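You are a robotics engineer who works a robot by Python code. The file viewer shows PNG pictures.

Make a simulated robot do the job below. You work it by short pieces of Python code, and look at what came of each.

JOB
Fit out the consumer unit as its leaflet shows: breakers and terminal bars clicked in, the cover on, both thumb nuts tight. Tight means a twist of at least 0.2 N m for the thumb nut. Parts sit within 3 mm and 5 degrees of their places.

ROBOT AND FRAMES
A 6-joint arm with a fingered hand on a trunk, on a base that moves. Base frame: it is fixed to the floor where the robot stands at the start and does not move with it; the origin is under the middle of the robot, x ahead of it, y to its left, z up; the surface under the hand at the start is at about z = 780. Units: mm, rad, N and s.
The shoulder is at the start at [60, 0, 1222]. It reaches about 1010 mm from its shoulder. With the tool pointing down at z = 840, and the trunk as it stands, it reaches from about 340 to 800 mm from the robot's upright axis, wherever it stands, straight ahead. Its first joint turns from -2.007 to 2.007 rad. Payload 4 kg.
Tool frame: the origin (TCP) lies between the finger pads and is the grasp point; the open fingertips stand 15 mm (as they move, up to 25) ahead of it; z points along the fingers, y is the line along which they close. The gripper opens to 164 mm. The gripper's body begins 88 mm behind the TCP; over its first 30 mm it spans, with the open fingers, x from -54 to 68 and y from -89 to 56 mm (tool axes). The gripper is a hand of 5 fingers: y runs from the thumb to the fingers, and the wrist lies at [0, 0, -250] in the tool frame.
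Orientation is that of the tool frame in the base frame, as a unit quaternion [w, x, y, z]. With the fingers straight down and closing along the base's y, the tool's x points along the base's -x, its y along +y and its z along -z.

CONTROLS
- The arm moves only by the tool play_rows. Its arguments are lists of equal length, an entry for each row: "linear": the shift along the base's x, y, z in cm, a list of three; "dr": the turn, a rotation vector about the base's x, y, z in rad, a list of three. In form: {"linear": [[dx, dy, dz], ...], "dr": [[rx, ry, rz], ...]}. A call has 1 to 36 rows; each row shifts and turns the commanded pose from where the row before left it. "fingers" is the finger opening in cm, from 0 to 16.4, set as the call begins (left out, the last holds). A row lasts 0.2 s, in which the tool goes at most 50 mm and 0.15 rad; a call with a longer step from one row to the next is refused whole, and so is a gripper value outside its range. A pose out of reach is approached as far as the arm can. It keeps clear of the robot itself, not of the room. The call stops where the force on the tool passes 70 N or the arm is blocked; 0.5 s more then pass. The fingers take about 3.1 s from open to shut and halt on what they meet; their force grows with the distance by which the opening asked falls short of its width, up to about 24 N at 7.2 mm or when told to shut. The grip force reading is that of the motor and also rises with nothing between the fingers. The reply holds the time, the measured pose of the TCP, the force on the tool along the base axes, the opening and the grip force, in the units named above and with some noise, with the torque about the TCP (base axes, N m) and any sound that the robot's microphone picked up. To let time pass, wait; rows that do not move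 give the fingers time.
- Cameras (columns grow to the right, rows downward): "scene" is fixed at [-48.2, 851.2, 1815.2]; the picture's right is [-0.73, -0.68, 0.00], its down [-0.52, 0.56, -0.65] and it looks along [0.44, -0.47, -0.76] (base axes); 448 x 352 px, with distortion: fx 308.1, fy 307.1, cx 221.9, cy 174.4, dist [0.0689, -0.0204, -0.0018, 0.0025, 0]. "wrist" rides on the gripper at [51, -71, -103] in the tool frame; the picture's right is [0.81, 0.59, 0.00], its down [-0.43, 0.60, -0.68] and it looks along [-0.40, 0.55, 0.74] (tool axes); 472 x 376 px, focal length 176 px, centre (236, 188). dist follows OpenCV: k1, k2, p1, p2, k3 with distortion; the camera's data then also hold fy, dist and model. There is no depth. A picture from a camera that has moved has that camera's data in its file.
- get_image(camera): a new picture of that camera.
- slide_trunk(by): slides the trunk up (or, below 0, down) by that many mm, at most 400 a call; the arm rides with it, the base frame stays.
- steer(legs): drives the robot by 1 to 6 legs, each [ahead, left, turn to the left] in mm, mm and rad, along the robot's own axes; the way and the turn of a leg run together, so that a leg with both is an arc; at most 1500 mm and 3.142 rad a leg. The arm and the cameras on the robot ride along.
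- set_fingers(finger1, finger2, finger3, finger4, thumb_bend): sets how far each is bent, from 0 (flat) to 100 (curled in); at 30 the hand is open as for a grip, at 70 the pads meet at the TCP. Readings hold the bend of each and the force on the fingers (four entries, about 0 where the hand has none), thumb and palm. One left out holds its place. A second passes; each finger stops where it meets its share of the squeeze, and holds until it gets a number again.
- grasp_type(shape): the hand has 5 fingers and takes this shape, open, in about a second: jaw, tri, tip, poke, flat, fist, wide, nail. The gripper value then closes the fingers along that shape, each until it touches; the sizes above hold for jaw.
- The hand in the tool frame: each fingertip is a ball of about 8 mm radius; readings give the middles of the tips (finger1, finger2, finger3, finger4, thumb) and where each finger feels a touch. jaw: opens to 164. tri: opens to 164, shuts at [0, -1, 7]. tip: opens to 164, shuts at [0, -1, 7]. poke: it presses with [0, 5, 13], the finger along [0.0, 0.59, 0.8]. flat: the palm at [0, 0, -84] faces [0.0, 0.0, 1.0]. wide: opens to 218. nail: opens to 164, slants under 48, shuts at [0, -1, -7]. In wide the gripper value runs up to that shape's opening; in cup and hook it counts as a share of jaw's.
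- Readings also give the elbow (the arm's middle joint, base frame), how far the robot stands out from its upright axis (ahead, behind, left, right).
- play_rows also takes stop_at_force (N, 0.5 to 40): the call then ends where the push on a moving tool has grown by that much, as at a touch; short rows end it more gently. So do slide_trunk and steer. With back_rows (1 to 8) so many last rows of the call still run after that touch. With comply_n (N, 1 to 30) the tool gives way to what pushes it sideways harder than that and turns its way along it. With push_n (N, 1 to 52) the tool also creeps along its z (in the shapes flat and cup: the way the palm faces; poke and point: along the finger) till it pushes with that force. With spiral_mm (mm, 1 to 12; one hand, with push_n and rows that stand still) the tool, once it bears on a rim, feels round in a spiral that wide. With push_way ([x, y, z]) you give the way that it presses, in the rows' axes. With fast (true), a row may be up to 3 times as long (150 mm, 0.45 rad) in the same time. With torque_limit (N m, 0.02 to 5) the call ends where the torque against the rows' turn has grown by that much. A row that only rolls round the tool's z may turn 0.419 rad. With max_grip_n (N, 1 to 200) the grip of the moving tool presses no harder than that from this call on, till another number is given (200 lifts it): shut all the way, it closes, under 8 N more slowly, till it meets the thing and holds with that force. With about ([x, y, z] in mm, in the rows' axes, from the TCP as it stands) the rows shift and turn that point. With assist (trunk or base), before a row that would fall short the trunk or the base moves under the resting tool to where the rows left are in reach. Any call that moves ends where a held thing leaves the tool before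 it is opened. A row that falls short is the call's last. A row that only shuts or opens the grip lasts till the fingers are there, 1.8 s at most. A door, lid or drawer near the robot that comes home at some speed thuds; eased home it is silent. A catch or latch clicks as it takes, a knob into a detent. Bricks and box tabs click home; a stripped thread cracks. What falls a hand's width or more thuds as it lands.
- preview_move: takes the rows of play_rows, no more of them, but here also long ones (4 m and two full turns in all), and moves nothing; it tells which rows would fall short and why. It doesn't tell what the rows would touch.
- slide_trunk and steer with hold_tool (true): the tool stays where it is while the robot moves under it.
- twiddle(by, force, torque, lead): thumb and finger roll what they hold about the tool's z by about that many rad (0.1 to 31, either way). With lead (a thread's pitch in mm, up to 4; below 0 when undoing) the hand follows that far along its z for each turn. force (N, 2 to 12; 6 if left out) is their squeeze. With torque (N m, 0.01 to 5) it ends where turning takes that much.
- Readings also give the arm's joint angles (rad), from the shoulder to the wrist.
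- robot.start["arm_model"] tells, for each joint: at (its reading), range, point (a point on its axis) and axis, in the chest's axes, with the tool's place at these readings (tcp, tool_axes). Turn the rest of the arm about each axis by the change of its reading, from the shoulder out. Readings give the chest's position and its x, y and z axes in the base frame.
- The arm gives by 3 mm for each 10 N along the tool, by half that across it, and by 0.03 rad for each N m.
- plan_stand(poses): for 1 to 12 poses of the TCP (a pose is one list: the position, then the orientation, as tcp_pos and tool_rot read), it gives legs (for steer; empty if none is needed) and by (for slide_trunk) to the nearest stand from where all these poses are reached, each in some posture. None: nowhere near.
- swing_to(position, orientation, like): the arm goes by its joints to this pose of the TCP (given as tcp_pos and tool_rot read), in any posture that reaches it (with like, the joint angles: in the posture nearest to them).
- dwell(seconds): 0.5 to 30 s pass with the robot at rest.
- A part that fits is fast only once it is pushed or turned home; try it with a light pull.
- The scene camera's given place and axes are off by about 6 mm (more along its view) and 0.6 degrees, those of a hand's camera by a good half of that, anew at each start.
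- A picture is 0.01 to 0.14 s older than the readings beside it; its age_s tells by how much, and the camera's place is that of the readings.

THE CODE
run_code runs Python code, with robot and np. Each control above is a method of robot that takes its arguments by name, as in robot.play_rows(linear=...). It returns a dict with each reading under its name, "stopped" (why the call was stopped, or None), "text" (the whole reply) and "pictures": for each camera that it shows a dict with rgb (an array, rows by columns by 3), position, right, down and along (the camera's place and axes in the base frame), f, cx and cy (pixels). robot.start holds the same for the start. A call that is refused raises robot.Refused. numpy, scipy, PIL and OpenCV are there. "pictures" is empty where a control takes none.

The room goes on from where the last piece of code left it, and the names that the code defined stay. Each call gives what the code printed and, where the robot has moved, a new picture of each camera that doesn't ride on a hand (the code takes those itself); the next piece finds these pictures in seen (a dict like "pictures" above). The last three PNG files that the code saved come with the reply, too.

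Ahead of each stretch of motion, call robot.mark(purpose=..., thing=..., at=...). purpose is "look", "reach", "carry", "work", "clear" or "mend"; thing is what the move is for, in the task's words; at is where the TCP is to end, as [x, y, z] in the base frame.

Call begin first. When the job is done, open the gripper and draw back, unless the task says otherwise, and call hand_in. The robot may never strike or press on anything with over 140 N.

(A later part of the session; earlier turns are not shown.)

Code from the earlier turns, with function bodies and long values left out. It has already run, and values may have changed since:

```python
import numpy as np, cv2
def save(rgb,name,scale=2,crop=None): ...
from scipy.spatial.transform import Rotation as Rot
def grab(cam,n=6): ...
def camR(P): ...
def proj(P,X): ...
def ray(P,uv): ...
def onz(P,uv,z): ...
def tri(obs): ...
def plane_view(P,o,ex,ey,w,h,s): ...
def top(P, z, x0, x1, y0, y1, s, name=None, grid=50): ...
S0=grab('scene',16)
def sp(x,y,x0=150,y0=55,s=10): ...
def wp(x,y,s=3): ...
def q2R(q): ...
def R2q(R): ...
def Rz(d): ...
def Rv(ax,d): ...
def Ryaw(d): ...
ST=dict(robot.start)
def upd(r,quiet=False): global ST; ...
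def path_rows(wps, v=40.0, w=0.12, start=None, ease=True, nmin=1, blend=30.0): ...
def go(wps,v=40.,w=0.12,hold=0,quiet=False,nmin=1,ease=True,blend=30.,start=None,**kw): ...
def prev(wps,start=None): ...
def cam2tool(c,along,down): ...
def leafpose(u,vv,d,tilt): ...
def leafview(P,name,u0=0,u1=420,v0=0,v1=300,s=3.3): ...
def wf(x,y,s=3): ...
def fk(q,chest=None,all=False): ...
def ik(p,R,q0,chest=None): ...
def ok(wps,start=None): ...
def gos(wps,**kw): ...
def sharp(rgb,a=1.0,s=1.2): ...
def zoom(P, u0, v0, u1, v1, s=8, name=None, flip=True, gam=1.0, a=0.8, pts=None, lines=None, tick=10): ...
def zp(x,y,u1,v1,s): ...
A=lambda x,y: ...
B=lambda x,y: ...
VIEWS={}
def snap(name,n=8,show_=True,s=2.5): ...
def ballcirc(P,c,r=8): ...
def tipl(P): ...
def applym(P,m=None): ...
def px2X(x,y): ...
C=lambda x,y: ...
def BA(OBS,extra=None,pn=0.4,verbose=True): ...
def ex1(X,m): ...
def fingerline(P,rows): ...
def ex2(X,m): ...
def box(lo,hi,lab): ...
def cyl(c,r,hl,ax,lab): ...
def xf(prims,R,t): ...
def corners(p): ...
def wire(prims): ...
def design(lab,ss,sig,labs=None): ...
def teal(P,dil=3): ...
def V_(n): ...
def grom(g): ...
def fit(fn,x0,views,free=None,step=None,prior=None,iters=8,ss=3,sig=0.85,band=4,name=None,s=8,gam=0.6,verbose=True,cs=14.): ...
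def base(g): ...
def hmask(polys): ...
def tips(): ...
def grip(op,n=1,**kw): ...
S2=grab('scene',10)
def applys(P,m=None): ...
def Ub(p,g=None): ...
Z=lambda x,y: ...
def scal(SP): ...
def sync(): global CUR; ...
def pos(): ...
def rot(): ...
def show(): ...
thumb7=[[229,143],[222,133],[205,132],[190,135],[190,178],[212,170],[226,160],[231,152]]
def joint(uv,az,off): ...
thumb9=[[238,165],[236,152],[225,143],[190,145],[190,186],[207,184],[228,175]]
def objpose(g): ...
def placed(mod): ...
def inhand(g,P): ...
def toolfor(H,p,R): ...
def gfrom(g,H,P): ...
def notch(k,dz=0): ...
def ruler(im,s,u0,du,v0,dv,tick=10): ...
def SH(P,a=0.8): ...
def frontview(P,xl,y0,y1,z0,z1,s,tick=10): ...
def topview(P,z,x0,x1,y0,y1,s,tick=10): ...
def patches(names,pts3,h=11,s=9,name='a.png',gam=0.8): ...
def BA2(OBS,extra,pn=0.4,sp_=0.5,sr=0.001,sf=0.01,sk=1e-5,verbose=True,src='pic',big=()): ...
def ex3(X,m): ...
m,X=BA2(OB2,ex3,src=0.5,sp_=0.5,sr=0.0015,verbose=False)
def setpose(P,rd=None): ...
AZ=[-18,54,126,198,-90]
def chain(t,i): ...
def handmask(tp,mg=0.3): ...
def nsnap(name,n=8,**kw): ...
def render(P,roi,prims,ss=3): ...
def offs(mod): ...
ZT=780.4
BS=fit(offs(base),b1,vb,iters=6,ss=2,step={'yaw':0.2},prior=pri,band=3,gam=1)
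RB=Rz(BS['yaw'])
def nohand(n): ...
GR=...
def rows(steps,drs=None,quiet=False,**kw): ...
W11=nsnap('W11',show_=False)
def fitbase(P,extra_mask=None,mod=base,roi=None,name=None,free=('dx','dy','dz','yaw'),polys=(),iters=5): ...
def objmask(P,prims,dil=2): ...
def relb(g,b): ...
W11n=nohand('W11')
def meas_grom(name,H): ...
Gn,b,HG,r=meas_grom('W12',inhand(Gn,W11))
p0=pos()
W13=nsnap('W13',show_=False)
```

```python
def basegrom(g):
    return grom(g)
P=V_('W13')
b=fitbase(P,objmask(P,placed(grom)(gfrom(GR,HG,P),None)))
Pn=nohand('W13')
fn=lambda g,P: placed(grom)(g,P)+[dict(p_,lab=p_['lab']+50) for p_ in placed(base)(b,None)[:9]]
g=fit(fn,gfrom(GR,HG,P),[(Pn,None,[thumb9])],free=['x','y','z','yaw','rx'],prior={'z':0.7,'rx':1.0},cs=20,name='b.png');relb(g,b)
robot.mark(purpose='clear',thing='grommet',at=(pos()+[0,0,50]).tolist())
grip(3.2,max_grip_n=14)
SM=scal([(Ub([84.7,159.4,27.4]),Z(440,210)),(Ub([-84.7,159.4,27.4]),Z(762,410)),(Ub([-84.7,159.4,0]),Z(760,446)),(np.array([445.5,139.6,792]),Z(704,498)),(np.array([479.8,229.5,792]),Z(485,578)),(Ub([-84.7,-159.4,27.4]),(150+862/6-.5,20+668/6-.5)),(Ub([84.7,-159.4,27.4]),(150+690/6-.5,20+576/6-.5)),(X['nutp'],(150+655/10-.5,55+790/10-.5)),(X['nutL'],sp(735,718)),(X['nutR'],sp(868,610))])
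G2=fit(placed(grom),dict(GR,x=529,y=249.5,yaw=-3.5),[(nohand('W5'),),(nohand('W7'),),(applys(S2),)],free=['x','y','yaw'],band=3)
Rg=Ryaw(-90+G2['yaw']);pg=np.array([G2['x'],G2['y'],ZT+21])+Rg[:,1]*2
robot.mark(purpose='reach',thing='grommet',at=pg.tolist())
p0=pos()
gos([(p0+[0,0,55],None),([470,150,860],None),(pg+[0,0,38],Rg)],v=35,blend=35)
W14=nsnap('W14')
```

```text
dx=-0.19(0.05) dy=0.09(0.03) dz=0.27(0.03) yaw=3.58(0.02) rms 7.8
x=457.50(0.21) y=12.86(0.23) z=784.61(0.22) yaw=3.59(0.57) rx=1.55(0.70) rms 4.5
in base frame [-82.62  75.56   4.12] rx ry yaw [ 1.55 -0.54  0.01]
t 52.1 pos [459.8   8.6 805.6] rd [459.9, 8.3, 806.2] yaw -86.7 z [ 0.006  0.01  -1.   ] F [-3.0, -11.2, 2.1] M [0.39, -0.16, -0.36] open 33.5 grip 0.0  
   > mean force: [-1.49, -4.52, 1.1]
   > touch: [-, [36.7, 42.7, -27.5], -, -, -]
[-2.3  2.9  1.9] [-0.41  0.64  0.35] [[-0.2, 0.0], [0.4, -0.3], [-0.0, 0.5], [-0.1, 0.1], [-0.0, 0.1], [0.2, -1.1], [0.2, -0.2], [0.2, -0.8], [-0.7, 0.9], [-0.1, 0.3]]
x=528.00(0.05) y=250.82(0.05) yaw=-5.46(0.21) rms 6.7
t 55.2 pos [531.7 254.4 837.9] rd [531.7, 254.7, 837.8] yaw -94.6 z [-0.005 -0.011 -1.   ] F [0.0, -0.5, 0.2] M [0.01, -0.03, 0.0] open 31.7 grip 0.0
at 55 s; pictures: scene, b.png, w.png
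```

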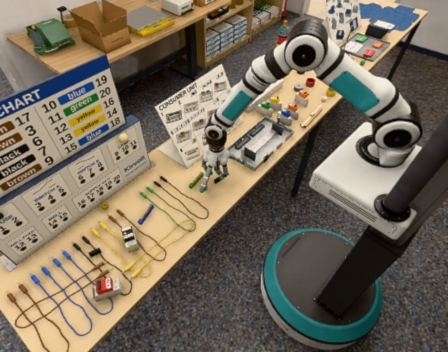

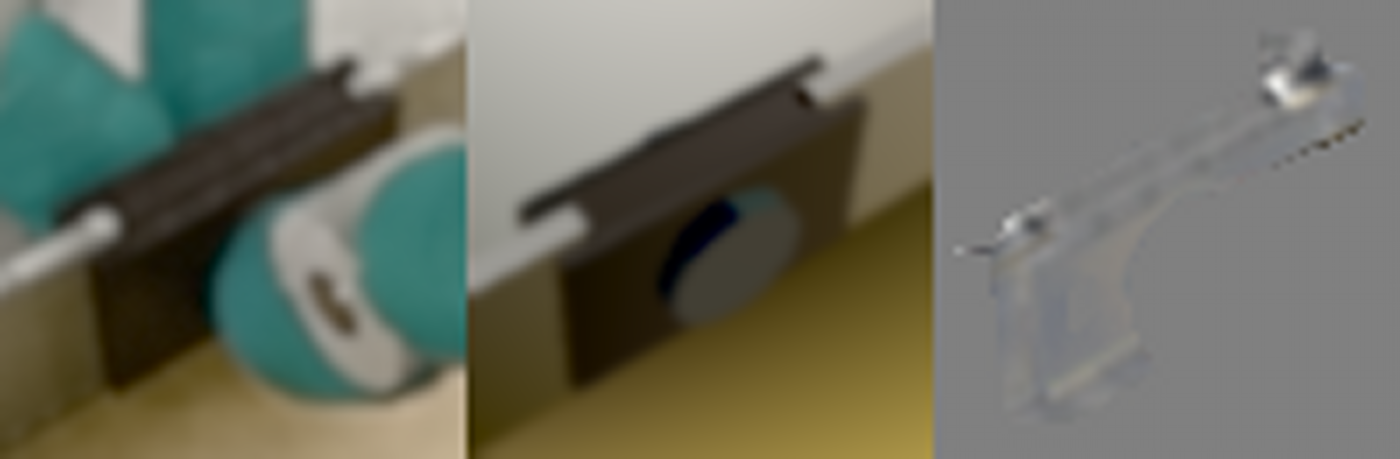

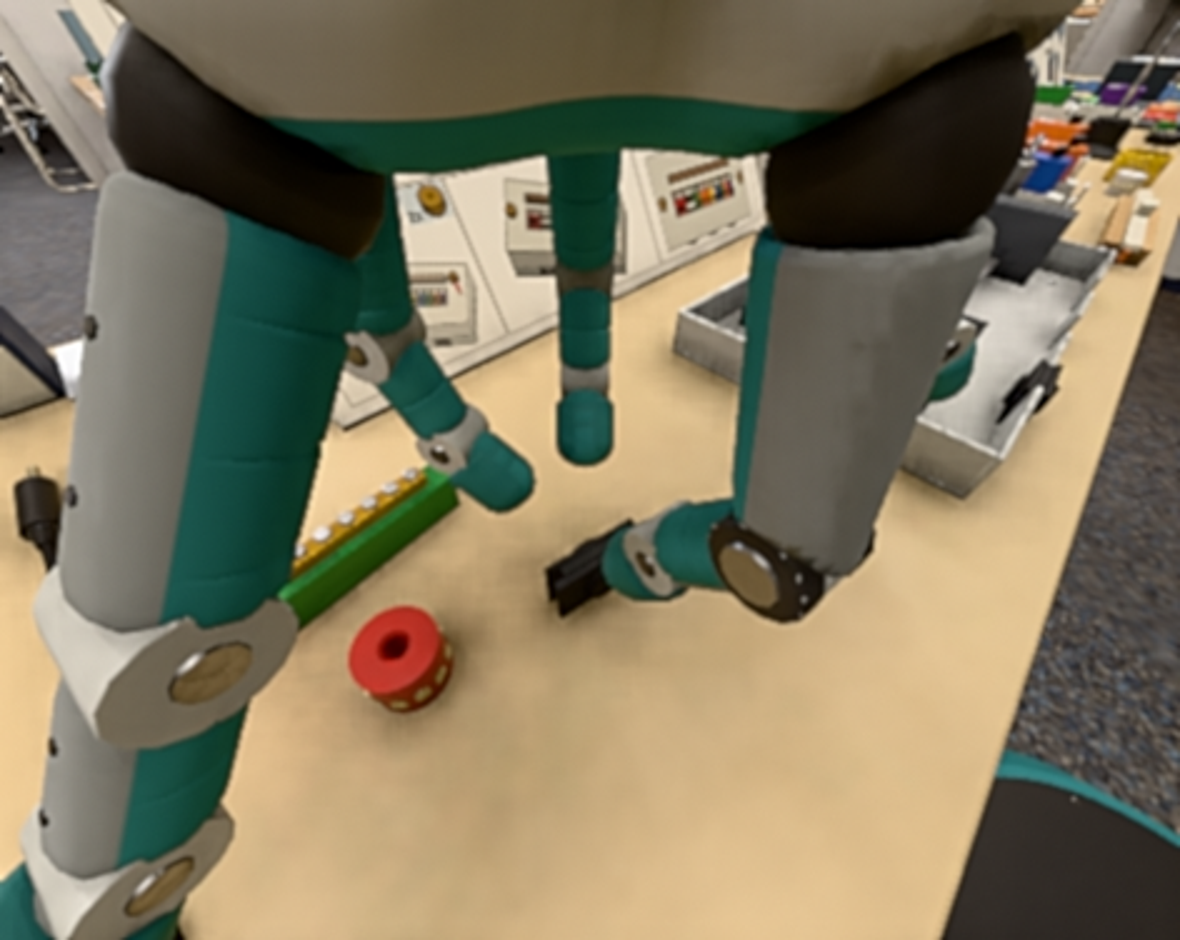

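```python
LOG=[];CMD=[None,None]
def play(lin,dr,quiet=False,**kw):
    p0,R0_=sync()
    r=robot.play_rows(linear=lin,dr=dr,**kw);upd(r,quiet and not r['stopped'])
    p1,R1=sync();d=np.sum(lin,0)*10;Rd=np.eye(3)
    for x in dr: Rd=Rot.from_rotvec(x).as_matrix()@Rd
    LOG.append(dict(p0=p0,p1=p1,d=d,last=np.array(lin[-1])*10,kw=kw,stopped=r['stopped'],q=r['joint angles'],F=r['wrist_force']))
    clean=not r['stopped'] and 'push_n' not in kw and 'comply_n' not in kw and 'out of reach' not in r['text'] and 'about' not in kw
    free=np.linalg.norm(r['wrist_force'])<2.5
    if clean and CMD[0] is not None:
        CMD[0]=CMD[0]+d;CMD[1]=Rd@CMD[1]
        if free:
            k=0.35 if CMD[2] else 0.9
            LOG[-1]['err']=p1-CMD[0]
            CMD[0]=CMD[0]+k*(p1-CMD[0]);CMD[1]=Rot.from_rotvec(k*Rot.from_matrix(R1@CMD[1].T).as_rotvec()).as_matrix()@CMD[1];CMD[2]=True
    else: resetcmd()
    return r
def resetcmd():
    p1,R1=sync();CMD[:]=[p1-np.array(ST['wrist_force'])*[0.15,0.15,0.3]*(np.linalg.norm(ST['wrist_force'])>2.5),R1,False]
resetcmd()
def cstart(): return (CMD[0].copy(),CMD[1].copy())
def go(wps,v=40.,w=0.12,hold=0,quiet=False,nmin=1,ease=True,blend=30.,start=None,**kw):
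    lin,dr=path_rows(wps,v,w,nmin=nmin,ease=ease,blend=blend,start=start or cstart())
    lin+= [[0,0,0]]*hold; dr+=[[0,0,0]]*hold
    while lin:
        r=play(lin[:36],dr[:36],quiet=quiet or len(lin)>36,**kw); lin=lin[36:];dr=dr[36:]
        if r['stopped'] or 'out of reach' in r['text']: break
    return r
def rows(steps,drs=None,quiet=False,**kw):
    lin=[(np.array(s_,float)/10).tolist() for s_ in steps];dr=[[0,0,0]]*len(lin) if drs is None else [list(map(float,x)) for x in drs]
    return play(lin,dr,quiet,**kw)
def grip(op,n=1,**kw): return rows([[0,0,0]]*n,fingers=op,**kw)
def tipsr(rs):
    return [np.array([r*np.cos(np.radians(a)),r*np.sin(np.radians(a)),np.interp(r,[8,90,104,118],[6.3,7,0,-10])]) for r,a in zip(rs,AZ)]
def sdf(p,X):
    q=(X-p['c'])@p['R']
    if p['t']=='b': d=np.abs(q)-p['h']
    else: d=np.stack([np.hypot(q[:,0],q[:,1])-p['r'],np.abs(q[:,2])-p['hl']],-1)
    return np.linalg.norm(np.maximum(d,0),axis=1)+np.minimum(d.max(1),0)
def clear(p,R,tp,prims,verbose=True):
    out=[]
    for i,t in enumerate(tp):
        c=chain(t,i);rad=[8,9,10,11] if i<4 else [8,10,12,12];S=np.linspace(0,1,9)[:,None]
        X=np.vstack([c[j]*(1-S)+c[j+1]*S for j in range(3)])@R.T+p;rr=np.concatenate([rad[j]*(1-S[:,0])+rad[j+1]*S[:,0] for j in range(3)])
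        D=np.array([sdf(q,X)-rr for q in prims]);k,j=np.unravel_index(D.argmin(),D.shape);out.append((round(D.min(),1),prims[k]['lab'],'link%d'%(j//9)))
    if verbose: print(' | '.join('%s %.1f(lab%d %s)'%(n,*o) for n,o in zip(['f1','f2','f3','f4','th'],out)))
    return min(o[0] for o in out)
BASEP=placed(base)(BS,None)
clear(np.array([460.9,12.3,804.8]),Ryaw(-85.8),tipsr([118,24,24,118,24]),BASEP)
G2=fit(placed(grom),G2,[(nohand('W14'),None,[thumb7])],free=['x','y','yaw'],cs=20)
Rg=Ryaw(-90+G2['yaw']);pg=np.array([G2['x'],G2['y'],ZT+21])+Rg[:,1]*2
go([(pg,Rg)],v=9,stop_at_force=6)
W15=nsnap('W15',show_=False)
zoom(W15,170,110,310,240,8,'a.png',lines=wire(placed(grom)(G2,None)),gam=0.7)
```

```text
f1 31.3(lab6 link0) | f2 -3.4(lab7 link1) | f3 7.1(lab1 link0) | f4 22.7(lab6 link0) | th 14.9(lab6 link0)
x=527.72(0.05) y=251.49(0.09) yaw=-5.33(0.25) rms 5.2
t 57.2 pos [531.2 251.5 801.4] rd [531.6, 251.8, 800.7] yaw -94.9 z [ 0.001 -0.007 -1.   ] F [0.7, 0.3, 0.3] M [-0.02, 0.0, -0.03] open 31.7 grip 0.1
at 57 s; pictures: scene, a.png
```

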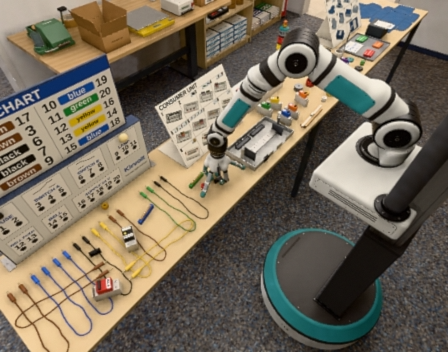

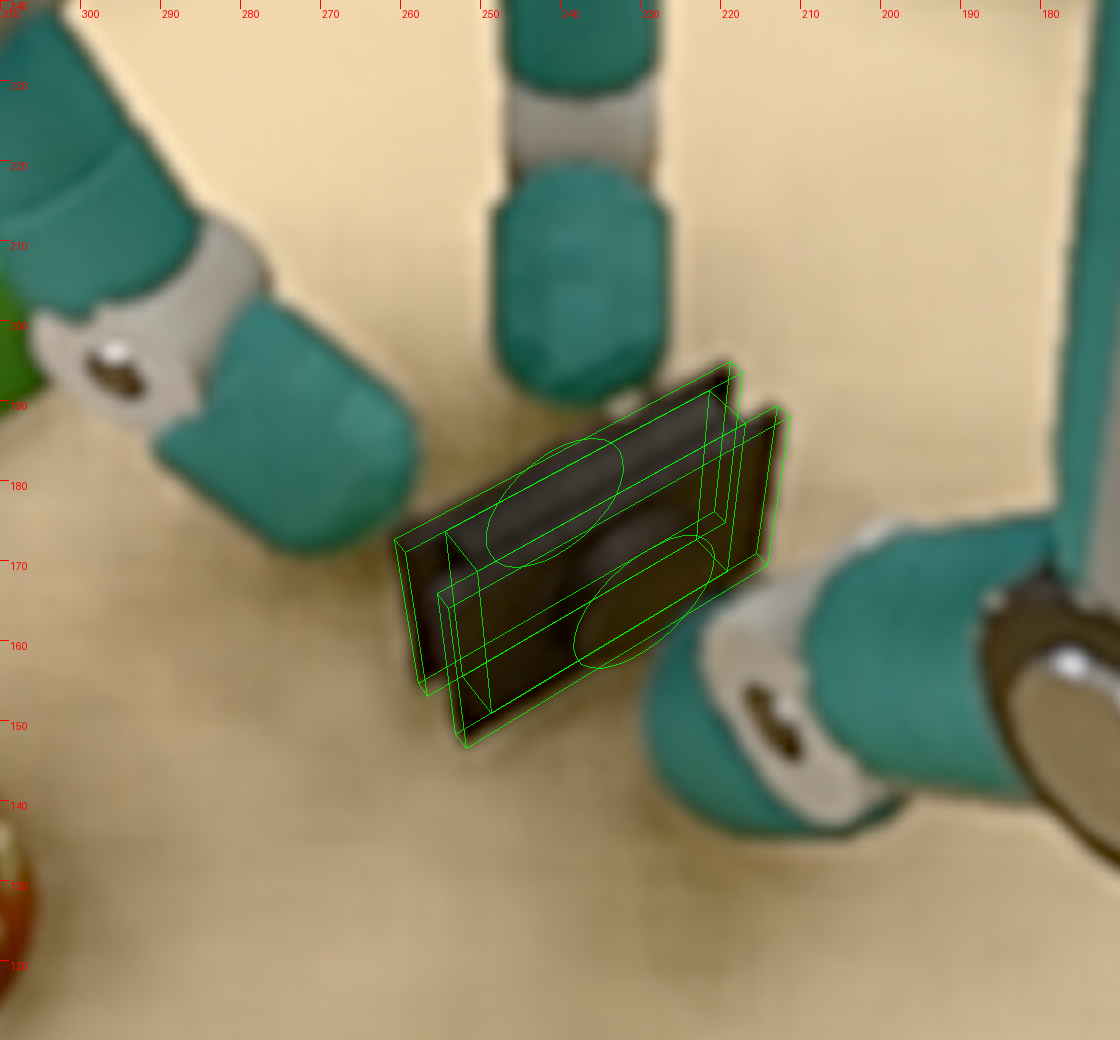

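```python
grip(0,max_grip_n=20);tips()
def fit_held(name,g0,mod,free=('x','y','yaw'),polys=(),**kw):
    P=nsnap(name,show_=False);g=fit(placed(mod),g0,[(nohand(name),None,polys)],free=list(free),**kw);H=inhand(g,P);print('in hand',H[0].round(2));return g,H
g,HG=fit_held('W16',G2,grom,polys=[thumb9],cs=20)
def notch(k,dz=0): return Ub([-83.0,k*75.0,4+dz])
pt,Rt_=toolfor(HG,notch(0,27.5),RB)
robot.mark(purpose='carry',thing='grommet',at=(pt-[0,0,27]).tolist())
p0=pos()
gos([(p0+[0,0,50],None),([465,120,862],Rt_),(pt+[0,0,25],Rt_),(pt,Rt_)],v=35,blend=30,hold=1)
Gn,b,HG,r=meas_grom('W17',HG)
```

```text
t 58.7 pos [530.9 251.4 801.4] rd [531.3, 251.7, 800.7] yaw -94.9 z [ 0.001 -0.007 -1.   ] F [-0.1, 0.9, -0.3] M [0.01, 0.0, 0.0] open 14.4 grip 20.5  
   > mean force: [-0.11, -0.01, 0.22]
   > touch: [-, [7.0, 8.0, 6.5], [-8.4, 7.5, 5.9], -, [-0.2, -7.6, 5.8]]
tips [[102.3, -32.5, -2.6], [8.4, 13.1, 6.1], [-9.3, 12.1, 5.3], [-105.0, -34.4, -4.8], [-0.5, -13.0, 6.2]] bend [14.0, 67.0, 67.0, 13.0, 67.0] ff [0.0, 11.4, 9.7, 0.1, 19.7, 0.0]
x=530.59(0.07) y=250.32(0.07) yaw=-7.34(0.23) rms 5.0
in hand [-0.92 -0.26 21.  ]
t 61.9 pos [461.5 -63.  832.3] rd [461.7, -63.1, 833.1] yaw -84.8 z [ 0.    -0.002 -1.   ] F [0.1, 0.4, -0.8] M [0.01, 0.0, -0.01] open 14.4 grip 20.3  
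   > touch: [-, [6.8, 8.3, 7.6], [-8.3, 6.5, 5.6], -, [0.7, -8.7, 6.0]]
x=460.52(0.12) y=-64.14(0.08) z=811.86(0.14) yaw=2.08(0.34) rx=-1.40(0.42) ry=0.95(0.43) rms 6.4
dx=0.08(0.05) dy=-0.19(0.06) dz=0.44(0.05) yaw=3.49(0.02) rms 8.9
in base frame [-84.67  -1.31  31.2 ] rx ry yaw [-1.4   0.95 -1.41]
in hand [-1.05 -1.04 20.39]
at 62 s; pictures: scene, b.png, a.png
```

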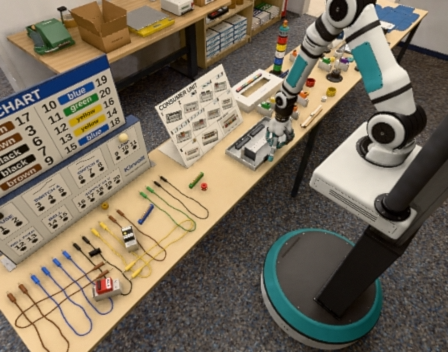

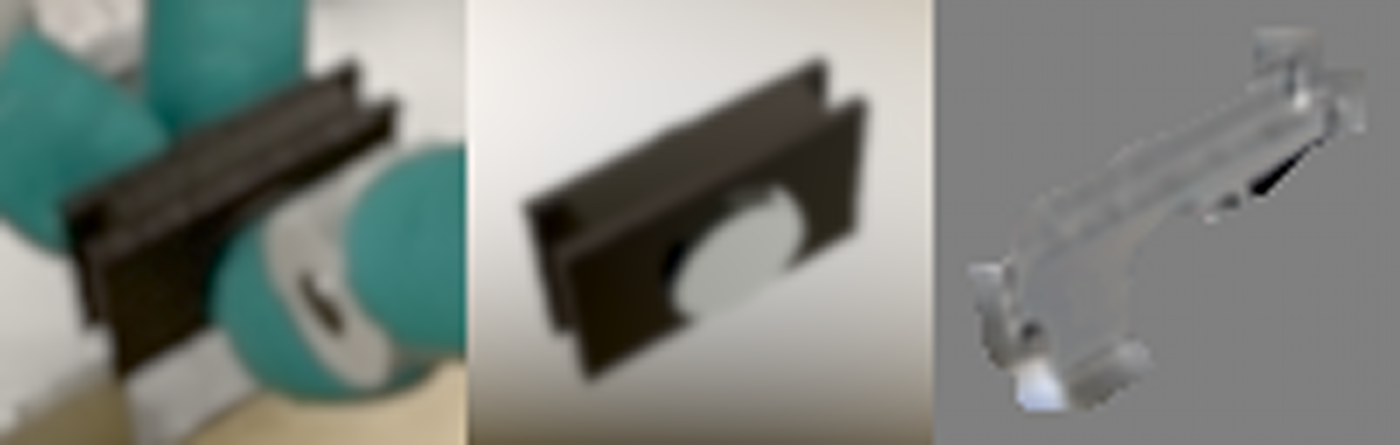

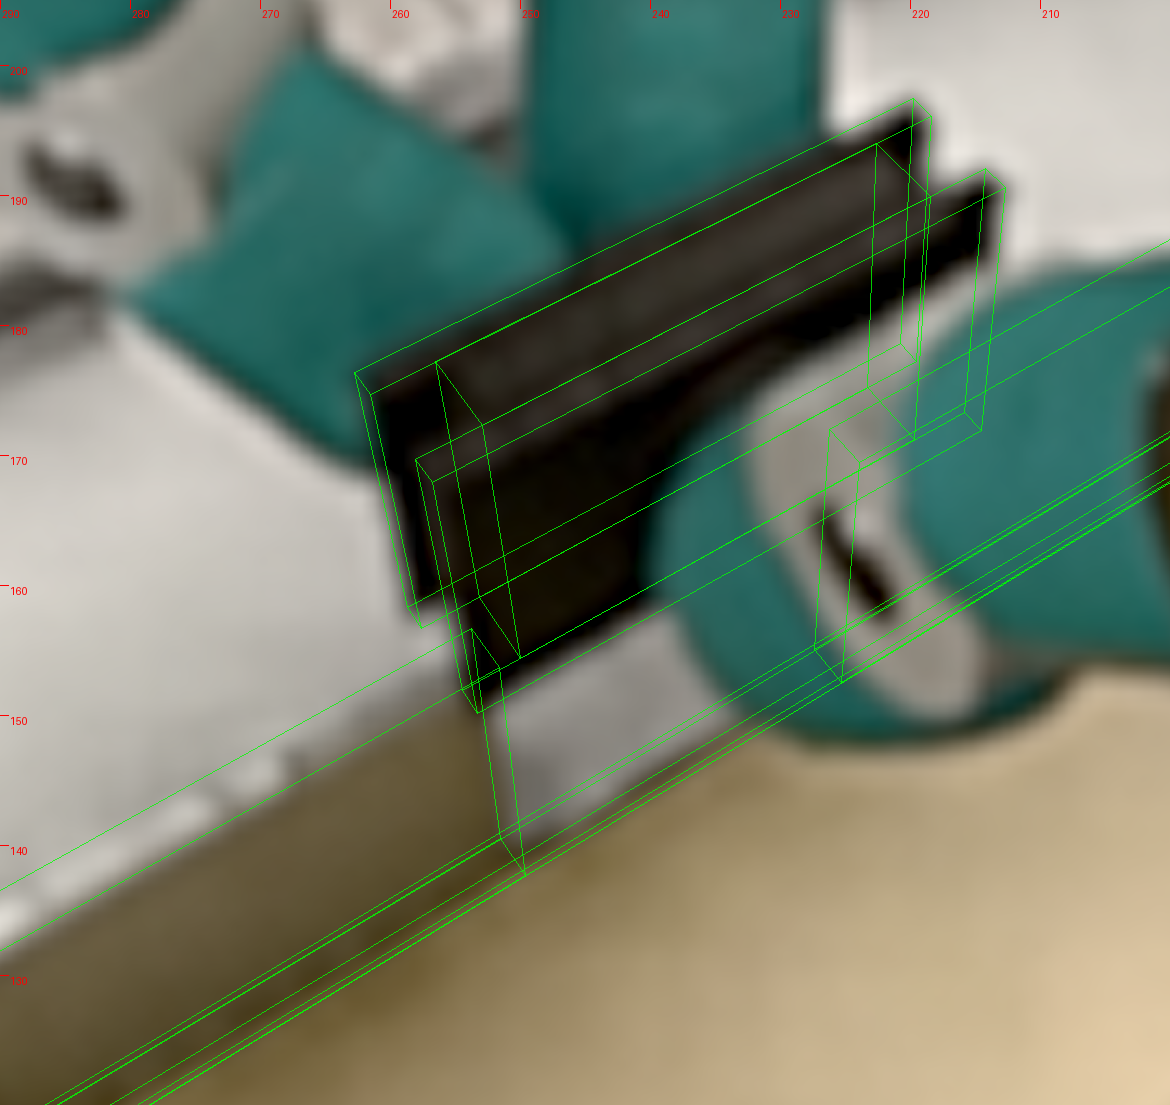

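```python
def correct(H,b,tgt,Rrel=np.eye(3),**kw):
    # move so that the held thing comes to tgt (base-part frame b as seen in the last view)
    pb,Rb=objpose(b);pt,Rt=toolfor(H,pb+Rb@np.array(tgt,float),Rb@Rrel)
    p,R=sync();d=pt-p;dr=Rot.from_matrix(Rt@R.T).as_rotvec();print('corr',d.round(2),np.degrees(dr).round(2))
    n=max(2,int(np.ceil(np.linalg.norm(d)/6)))
    return rows([d/n]*n,[dr/n]*n,**kw)
robot.mark(purpose='work',thing='grommet',at=(pos()+[0,0,-27]).tolist())
correct(HG,b,[-82.9,0.2,29.3])
Gn,b,HG,r=meas_grom('W18',HG)
```

```text
corr [ 1.34  1.12 -1.86] [ 1.44 -0.88  1.4 ]
t 62.6 pos [462.8 -61.4 830.9] rd [462.9, -60.7, 831.6] yaw -83.4 z [ 0.014  0.024 -1.   ] F [0.6, 0.6, 1.0] M [-0.01, -0.03, 0.03] open 14.4 grip 20.0  
   > touch: [-, [6.6, 7.9, 6.6], [-8.0, 6.7, 6.5], -, [-0.1, -8.4, 6.6]]
x=461.75(0.13) y=-61.81(0.08) z=810.88(0.17) yaw=4.31(0.34) rx=0.08(0.48) ry=0.26(0.45) rms 5.9
dx=-0.01(0.04) dy=-0.10(0.07) dz=0.09(0.05) yaw=3.49(0.02) rms 8.8
in base frame [-83.21   0.85  30.57] rx ry yaw [0.08 0.26 0.81]
in hand [-0.75 -1.43 20.03]
at 63 s; pictures: scene, b.png, a.png
```

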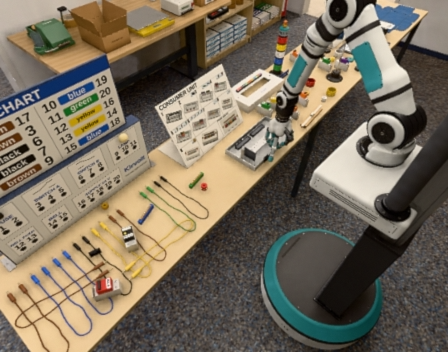

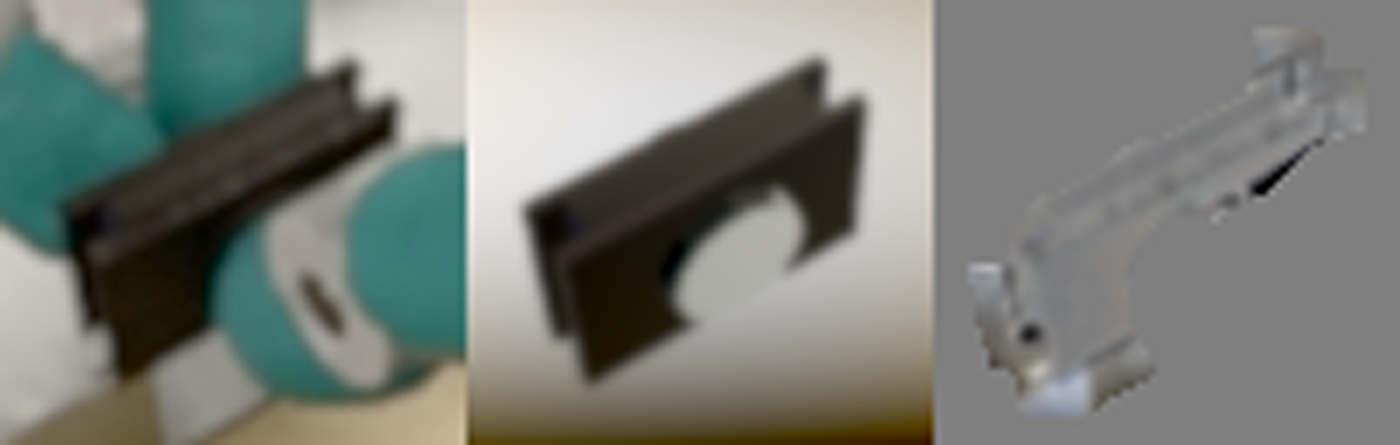

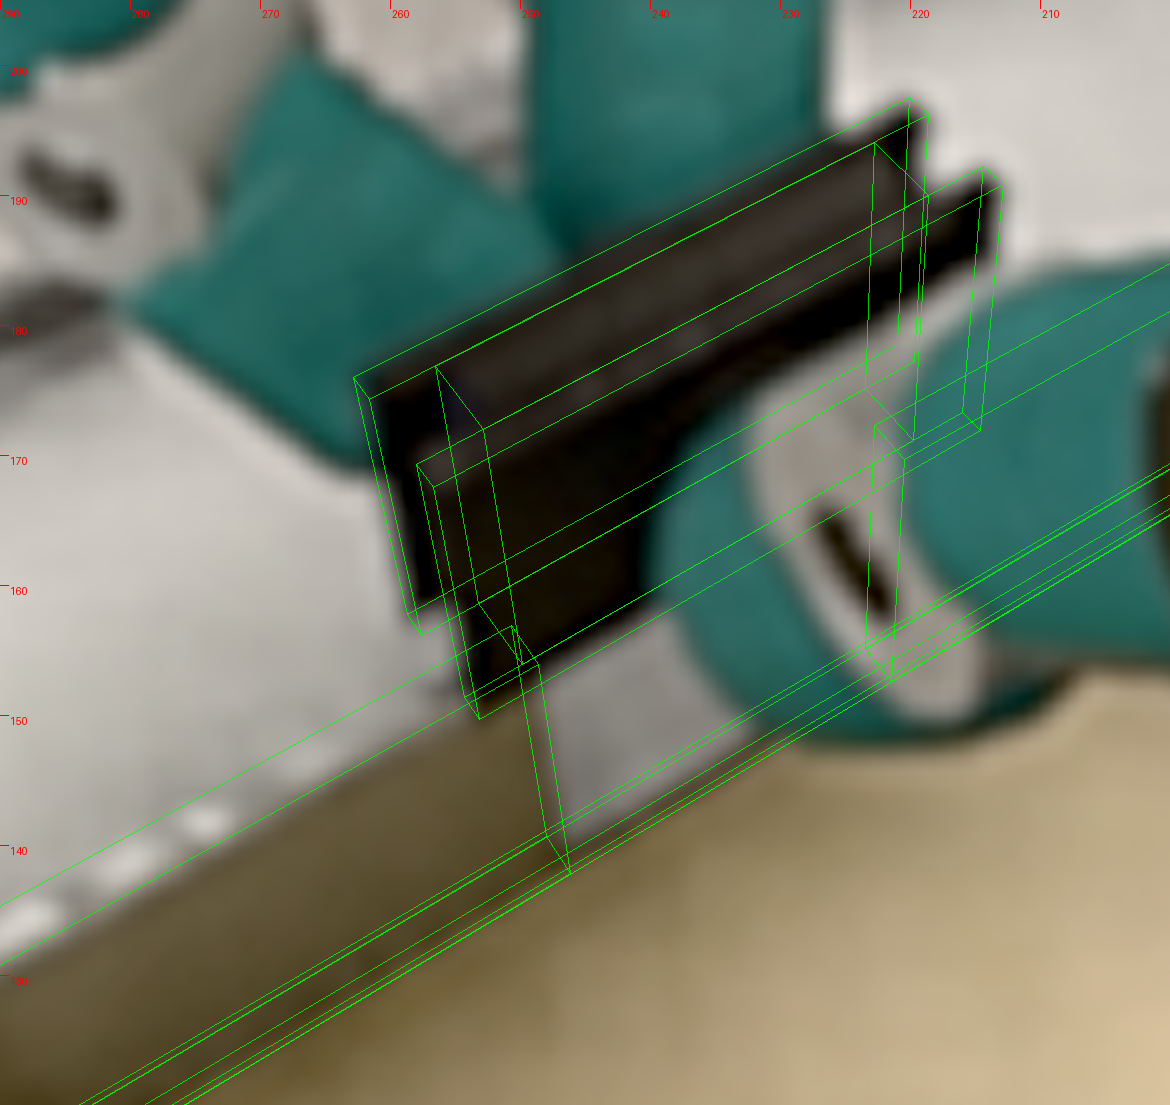

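```python
p0=pos()
rows([[0,-0.5,-1.5]]+[[0,0,-1.5]]*4+[[0,0,-4]]*4+[[0,0,-1.5]]*4,stop_at_force=5)
print(pos()-p0)
W19=nsnap('W19',show_=False)
zoom(W19,170,100,330,240,8,'a.png',gam=0.7)
```

```text
t 64.3 pos [462.6 -61.8 827.6] rd [462.8, -60.7, 827.6] yaw -83.3 z [ 0.016  0.024 -1.   ] F [-0.1, -0.8, 1.5] M [0.04, 0.02, -0.02] open 14.6 grip 19.4 STOP stopped in row 6: the force on the tool changed by as much as was asked; the commanded pose now lies on the row's line, as far along as the tool got
   > touch: [-, [6.9, 8.2, 6.1], [-9.2, 6.8, 6.4], -, [0.4, -9.2, 5.8]]
   > stopped in row 6: the force on the tool changed by as much as was asked; the commanded pose now lies on the row's line, as far along as the tool got
[-0.14844824 -0.39474571 -3.37656917]
at 64 s; pictures: scene, a.png
```

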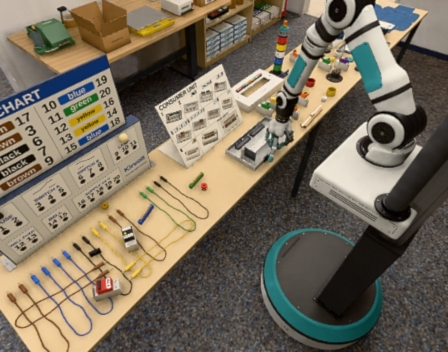

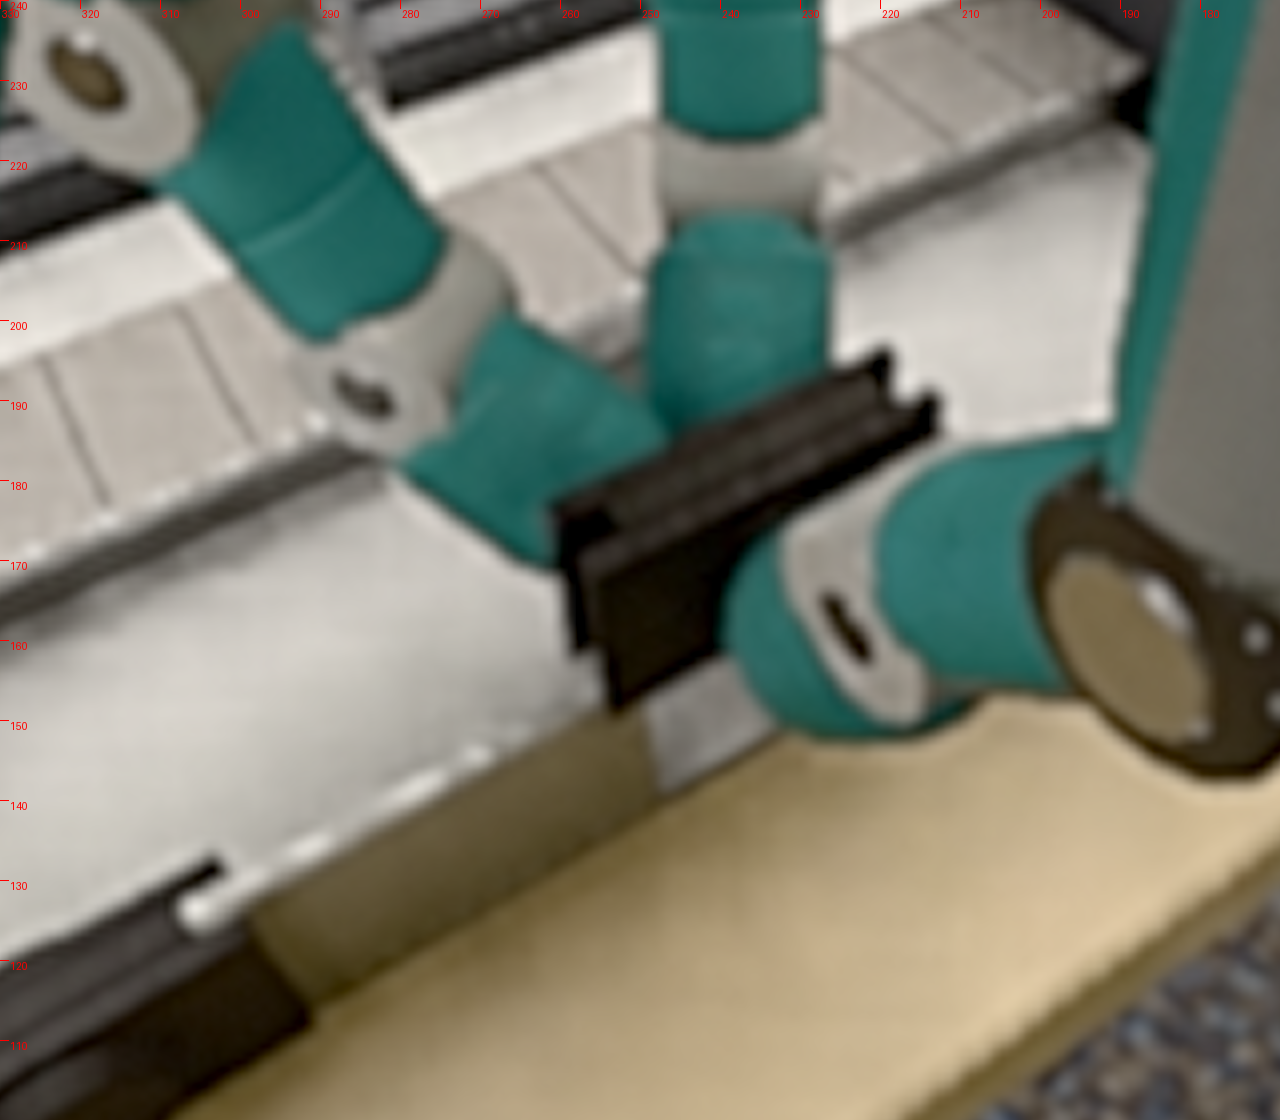

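```python
p0=pos()
rows([[0,0,0]]*2,push_n=8,spiral_mm=2.5)
print(pos()-p0);tips()
W20=nsnap('W20',show_=False)
zoom(W20,170,100,330,240,8,'a.png',gam=0.7)
```

```text
t 70.0 pos [463.5 -63.1 804. ] rd [463.6, -63.7, 804.0] yaw -83.3 z [ 0.011  0.022 -1.   ] F [0.5, 0.3, 0.9] M [0.01, 0.01, -0.01] open 15.2 grip 20.4 STOP stopped in row 2: it sank and bears again, or is held from two sides; the commanded pose is now the measured one
   > mean force: [0.17, 0.05, 3.02]
   > touch: [-, [5.9, 7.6, 6.8], [-7.9, 7.5, 5.2], -, [-0.7, -8.8, 6.4]]
   > the tool went since the first touch: [0.1, -1.4, -22.7]
   > stopped in row 2: it sank and bears again, or is held from two sides; the commanded pose is now the measured one
[  0.87710785  -1.32632365 -23.60654623]
tips [[99.8, -31.7, 0.1], [9.8, 11.6, 6.1], [-9.1, 11.3, 5.4], [-89.7, -29.4, 4.5], [0.0, -13.5, 6.0]] bend [17.0, 67.0, 67.0, 27.0, 67.0] ff [0.0, 10.5, 11.0, 0.0, 22.0, 0.0]
at 70 s; pictures: scene, a.png
```

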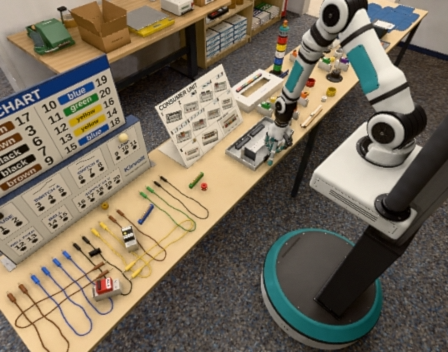

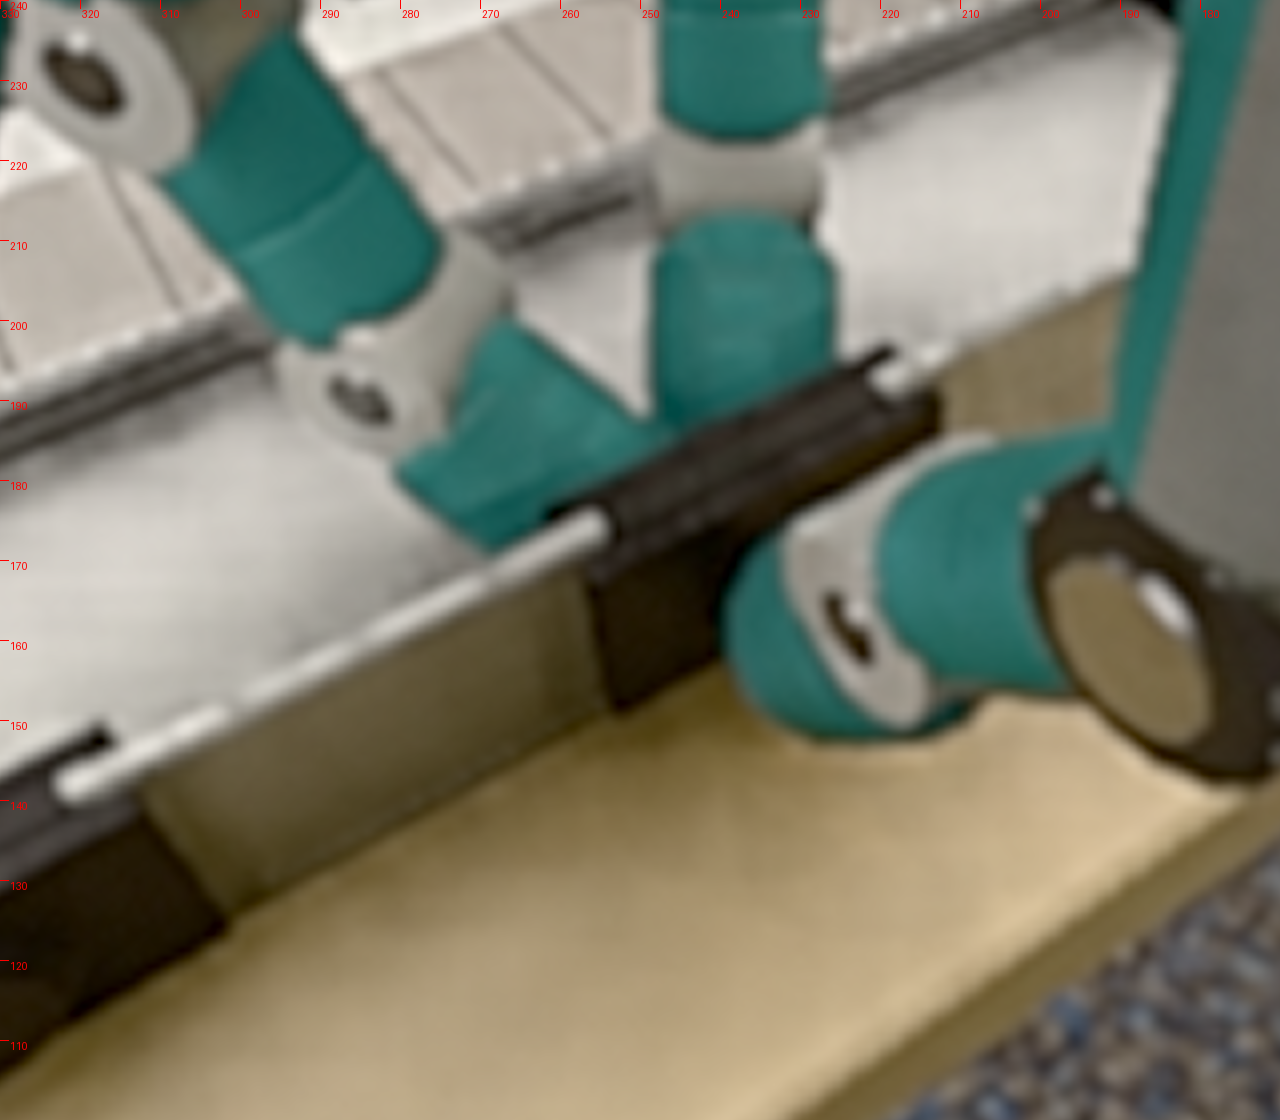

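```python
P=V_('W20')
b=fitbase(P,objmask(P,placed(grom)(gfrom(GR,HG,P),None)))
fn=lambda g,P: placed(grom)(g,P)+[dict(p_,lab=p_['lab']+50) for p_ in placed(base)(b,None)[:9]]
g=fit(fn,gfrom(GR,HG,P),[(nohand('W20'),None,[thumb9])],free=['x','y','z','yaw','rx'],prior={'z':0.7,'rx':1.0},cs=20);relb(g,b)
SS=applys(S0)
top(SH(SS),ZT,400,850,200,950,1.9,'a.png')
print('leg',onz(SS,(294,195),0))
a=onz(SS,(80+120/8,160+742/8),ZT+11);print(a)
G3=fit(placed(grom),dict(GR,x=a[0],y=a[1],yaw=-10),[(SS,)],free=['x','y','yaw'],step={'x':0.7,'y':0.7,'yaw':2},sig=0.7,band=2,name='b.png')
def PS(p,yaw): return list(map(float,p))+R2q(Ryaw(yaw))
print(robot.plan_stand(poses=[PS([G3['x'],G3['y'],801],-100),PS([628,570,800],-70),PS([490,850,850],-150),PS([466,-137,803],-86),PS([608,-110,805],-86),PS([608,-110,900],-86)])['text'])
```

```text
dx=0.09(0.04) dy=0.41(0.07) dz=0.03(0.04) yaw=3.33(0.03) rms 8.7
x=461.57(0.12) y=-63.26(0.13) z=785.05(0.09) yaw=2.27(0.40) rx=0.04(0.30) rms 4.4
in base frame [-83.61  -1.33   4.8 ] rx ry yaw [ 0.04  0.42 -1.06]
leg [ 470.95029498 -496.8195365     0.        ]
[606.60369653 792.31049089 791.4       ]
x=608.37(0.32) y=792.02(0.32) yaw=-19.22(1.00) rms 7.9
legs: [[225.0, 300.0, 0.0]]
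by: 0.0
at 70 s; pictures: scene, a.png, b.png
```

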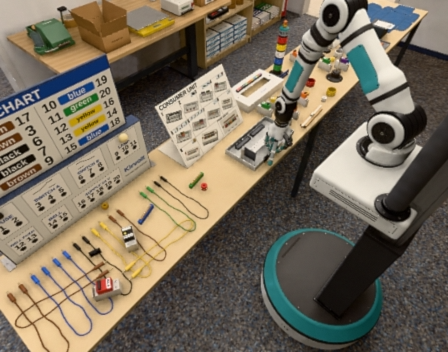

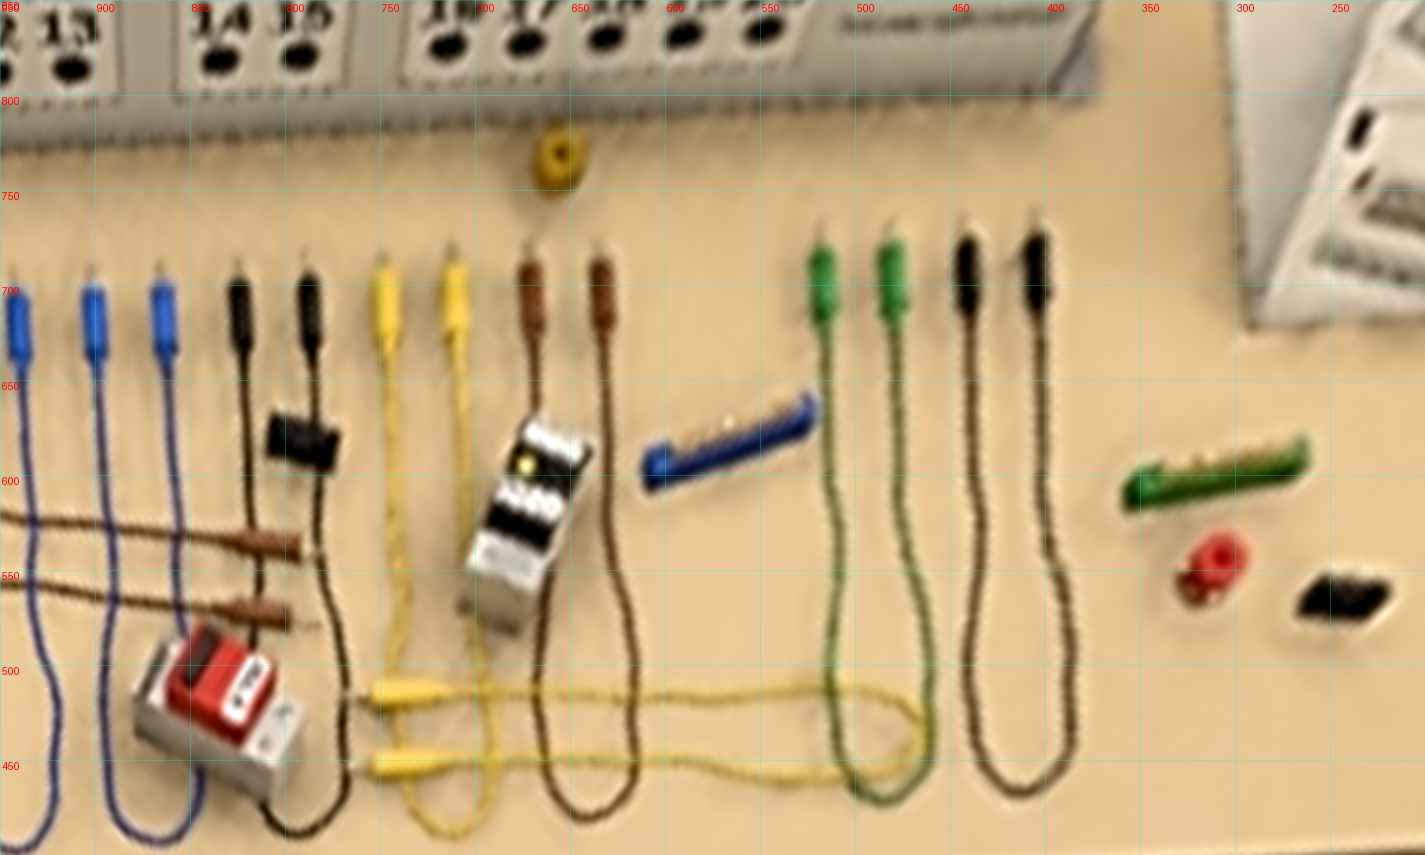

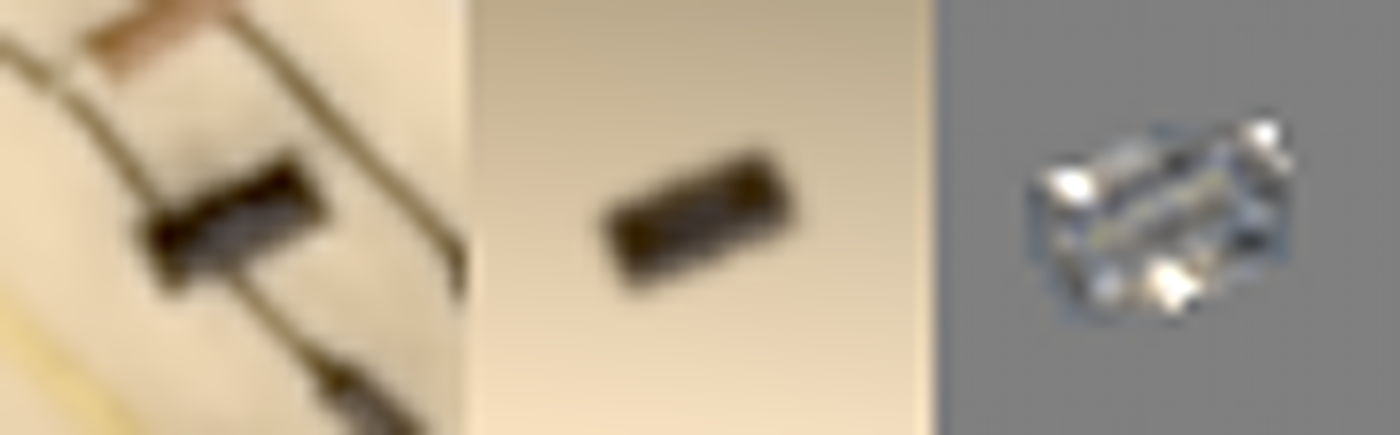

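```python
p,R=sync();clear(p,R,tipsr([118,22,22,118,22]),BASEP)
robot.mark(purpose='clear',thing='grommet',at=(p+[0,0,110]).tolist())
grip(2.9,max_grip_n=20)
gos([(p+[0,0,60],None),([470,-20,925],Ryaw(-92))],v=35)
robot.mark(purpose='reach',thing='grommet',at=[608,792,801])
upd(robot.steer(legs=[[60,330,0]]));resetcmd()
print(ST['robot x, y, heading'],ST['chest position'],ST['joint angles'])
W21=nsnap('W21')
```

```text
f1 32.3(lab6 link0) | f2 6.8(lab1 link0) | f3 6.2(lab1 link0) | f4 19.1(lab6 link0) | th 14.3(lab6 link0)
t 71.5 pos [463.3 -63.1 803.7] rd [463.4, -63.7, 803.7] yaw -83.3 z [ 0.011  0.022 -1.   ] F [-0.4, -0.3, 0.2] M [0.01, -0.03, 0.01] open 30.0 grip 0.1  
   > mean force: [0.18, -0.25, 0.77]
t 73.0 pos [469.7 -18.7 924.6] rd [470.0, -18.5, 925.4] yaw -91.9 z [ 0.005 -0.003 -1.   ] F [-0.6, 0.0, 1.1] M [-0.03, 0.0, -0.01] open 29.9 grip 0.1  
t 75.7 pos [529. 312. 924.] rd [529.4, 312.5, 923.5] yaw -91.9 z [ 0.003 -0.001 -1.   ] F [-0.2, 1.0, 0.0] M [-0.04, 0.0, -0.03] open 29.9 grip 0.1  
[58.2, 329.6, -0.001] [60.6, 332.2, 1221.6] [0.047, 0.463, 0.0, 2.217, 0.0, 0.456, -0.016]
at 76 s; pictures: scene, w.png
```

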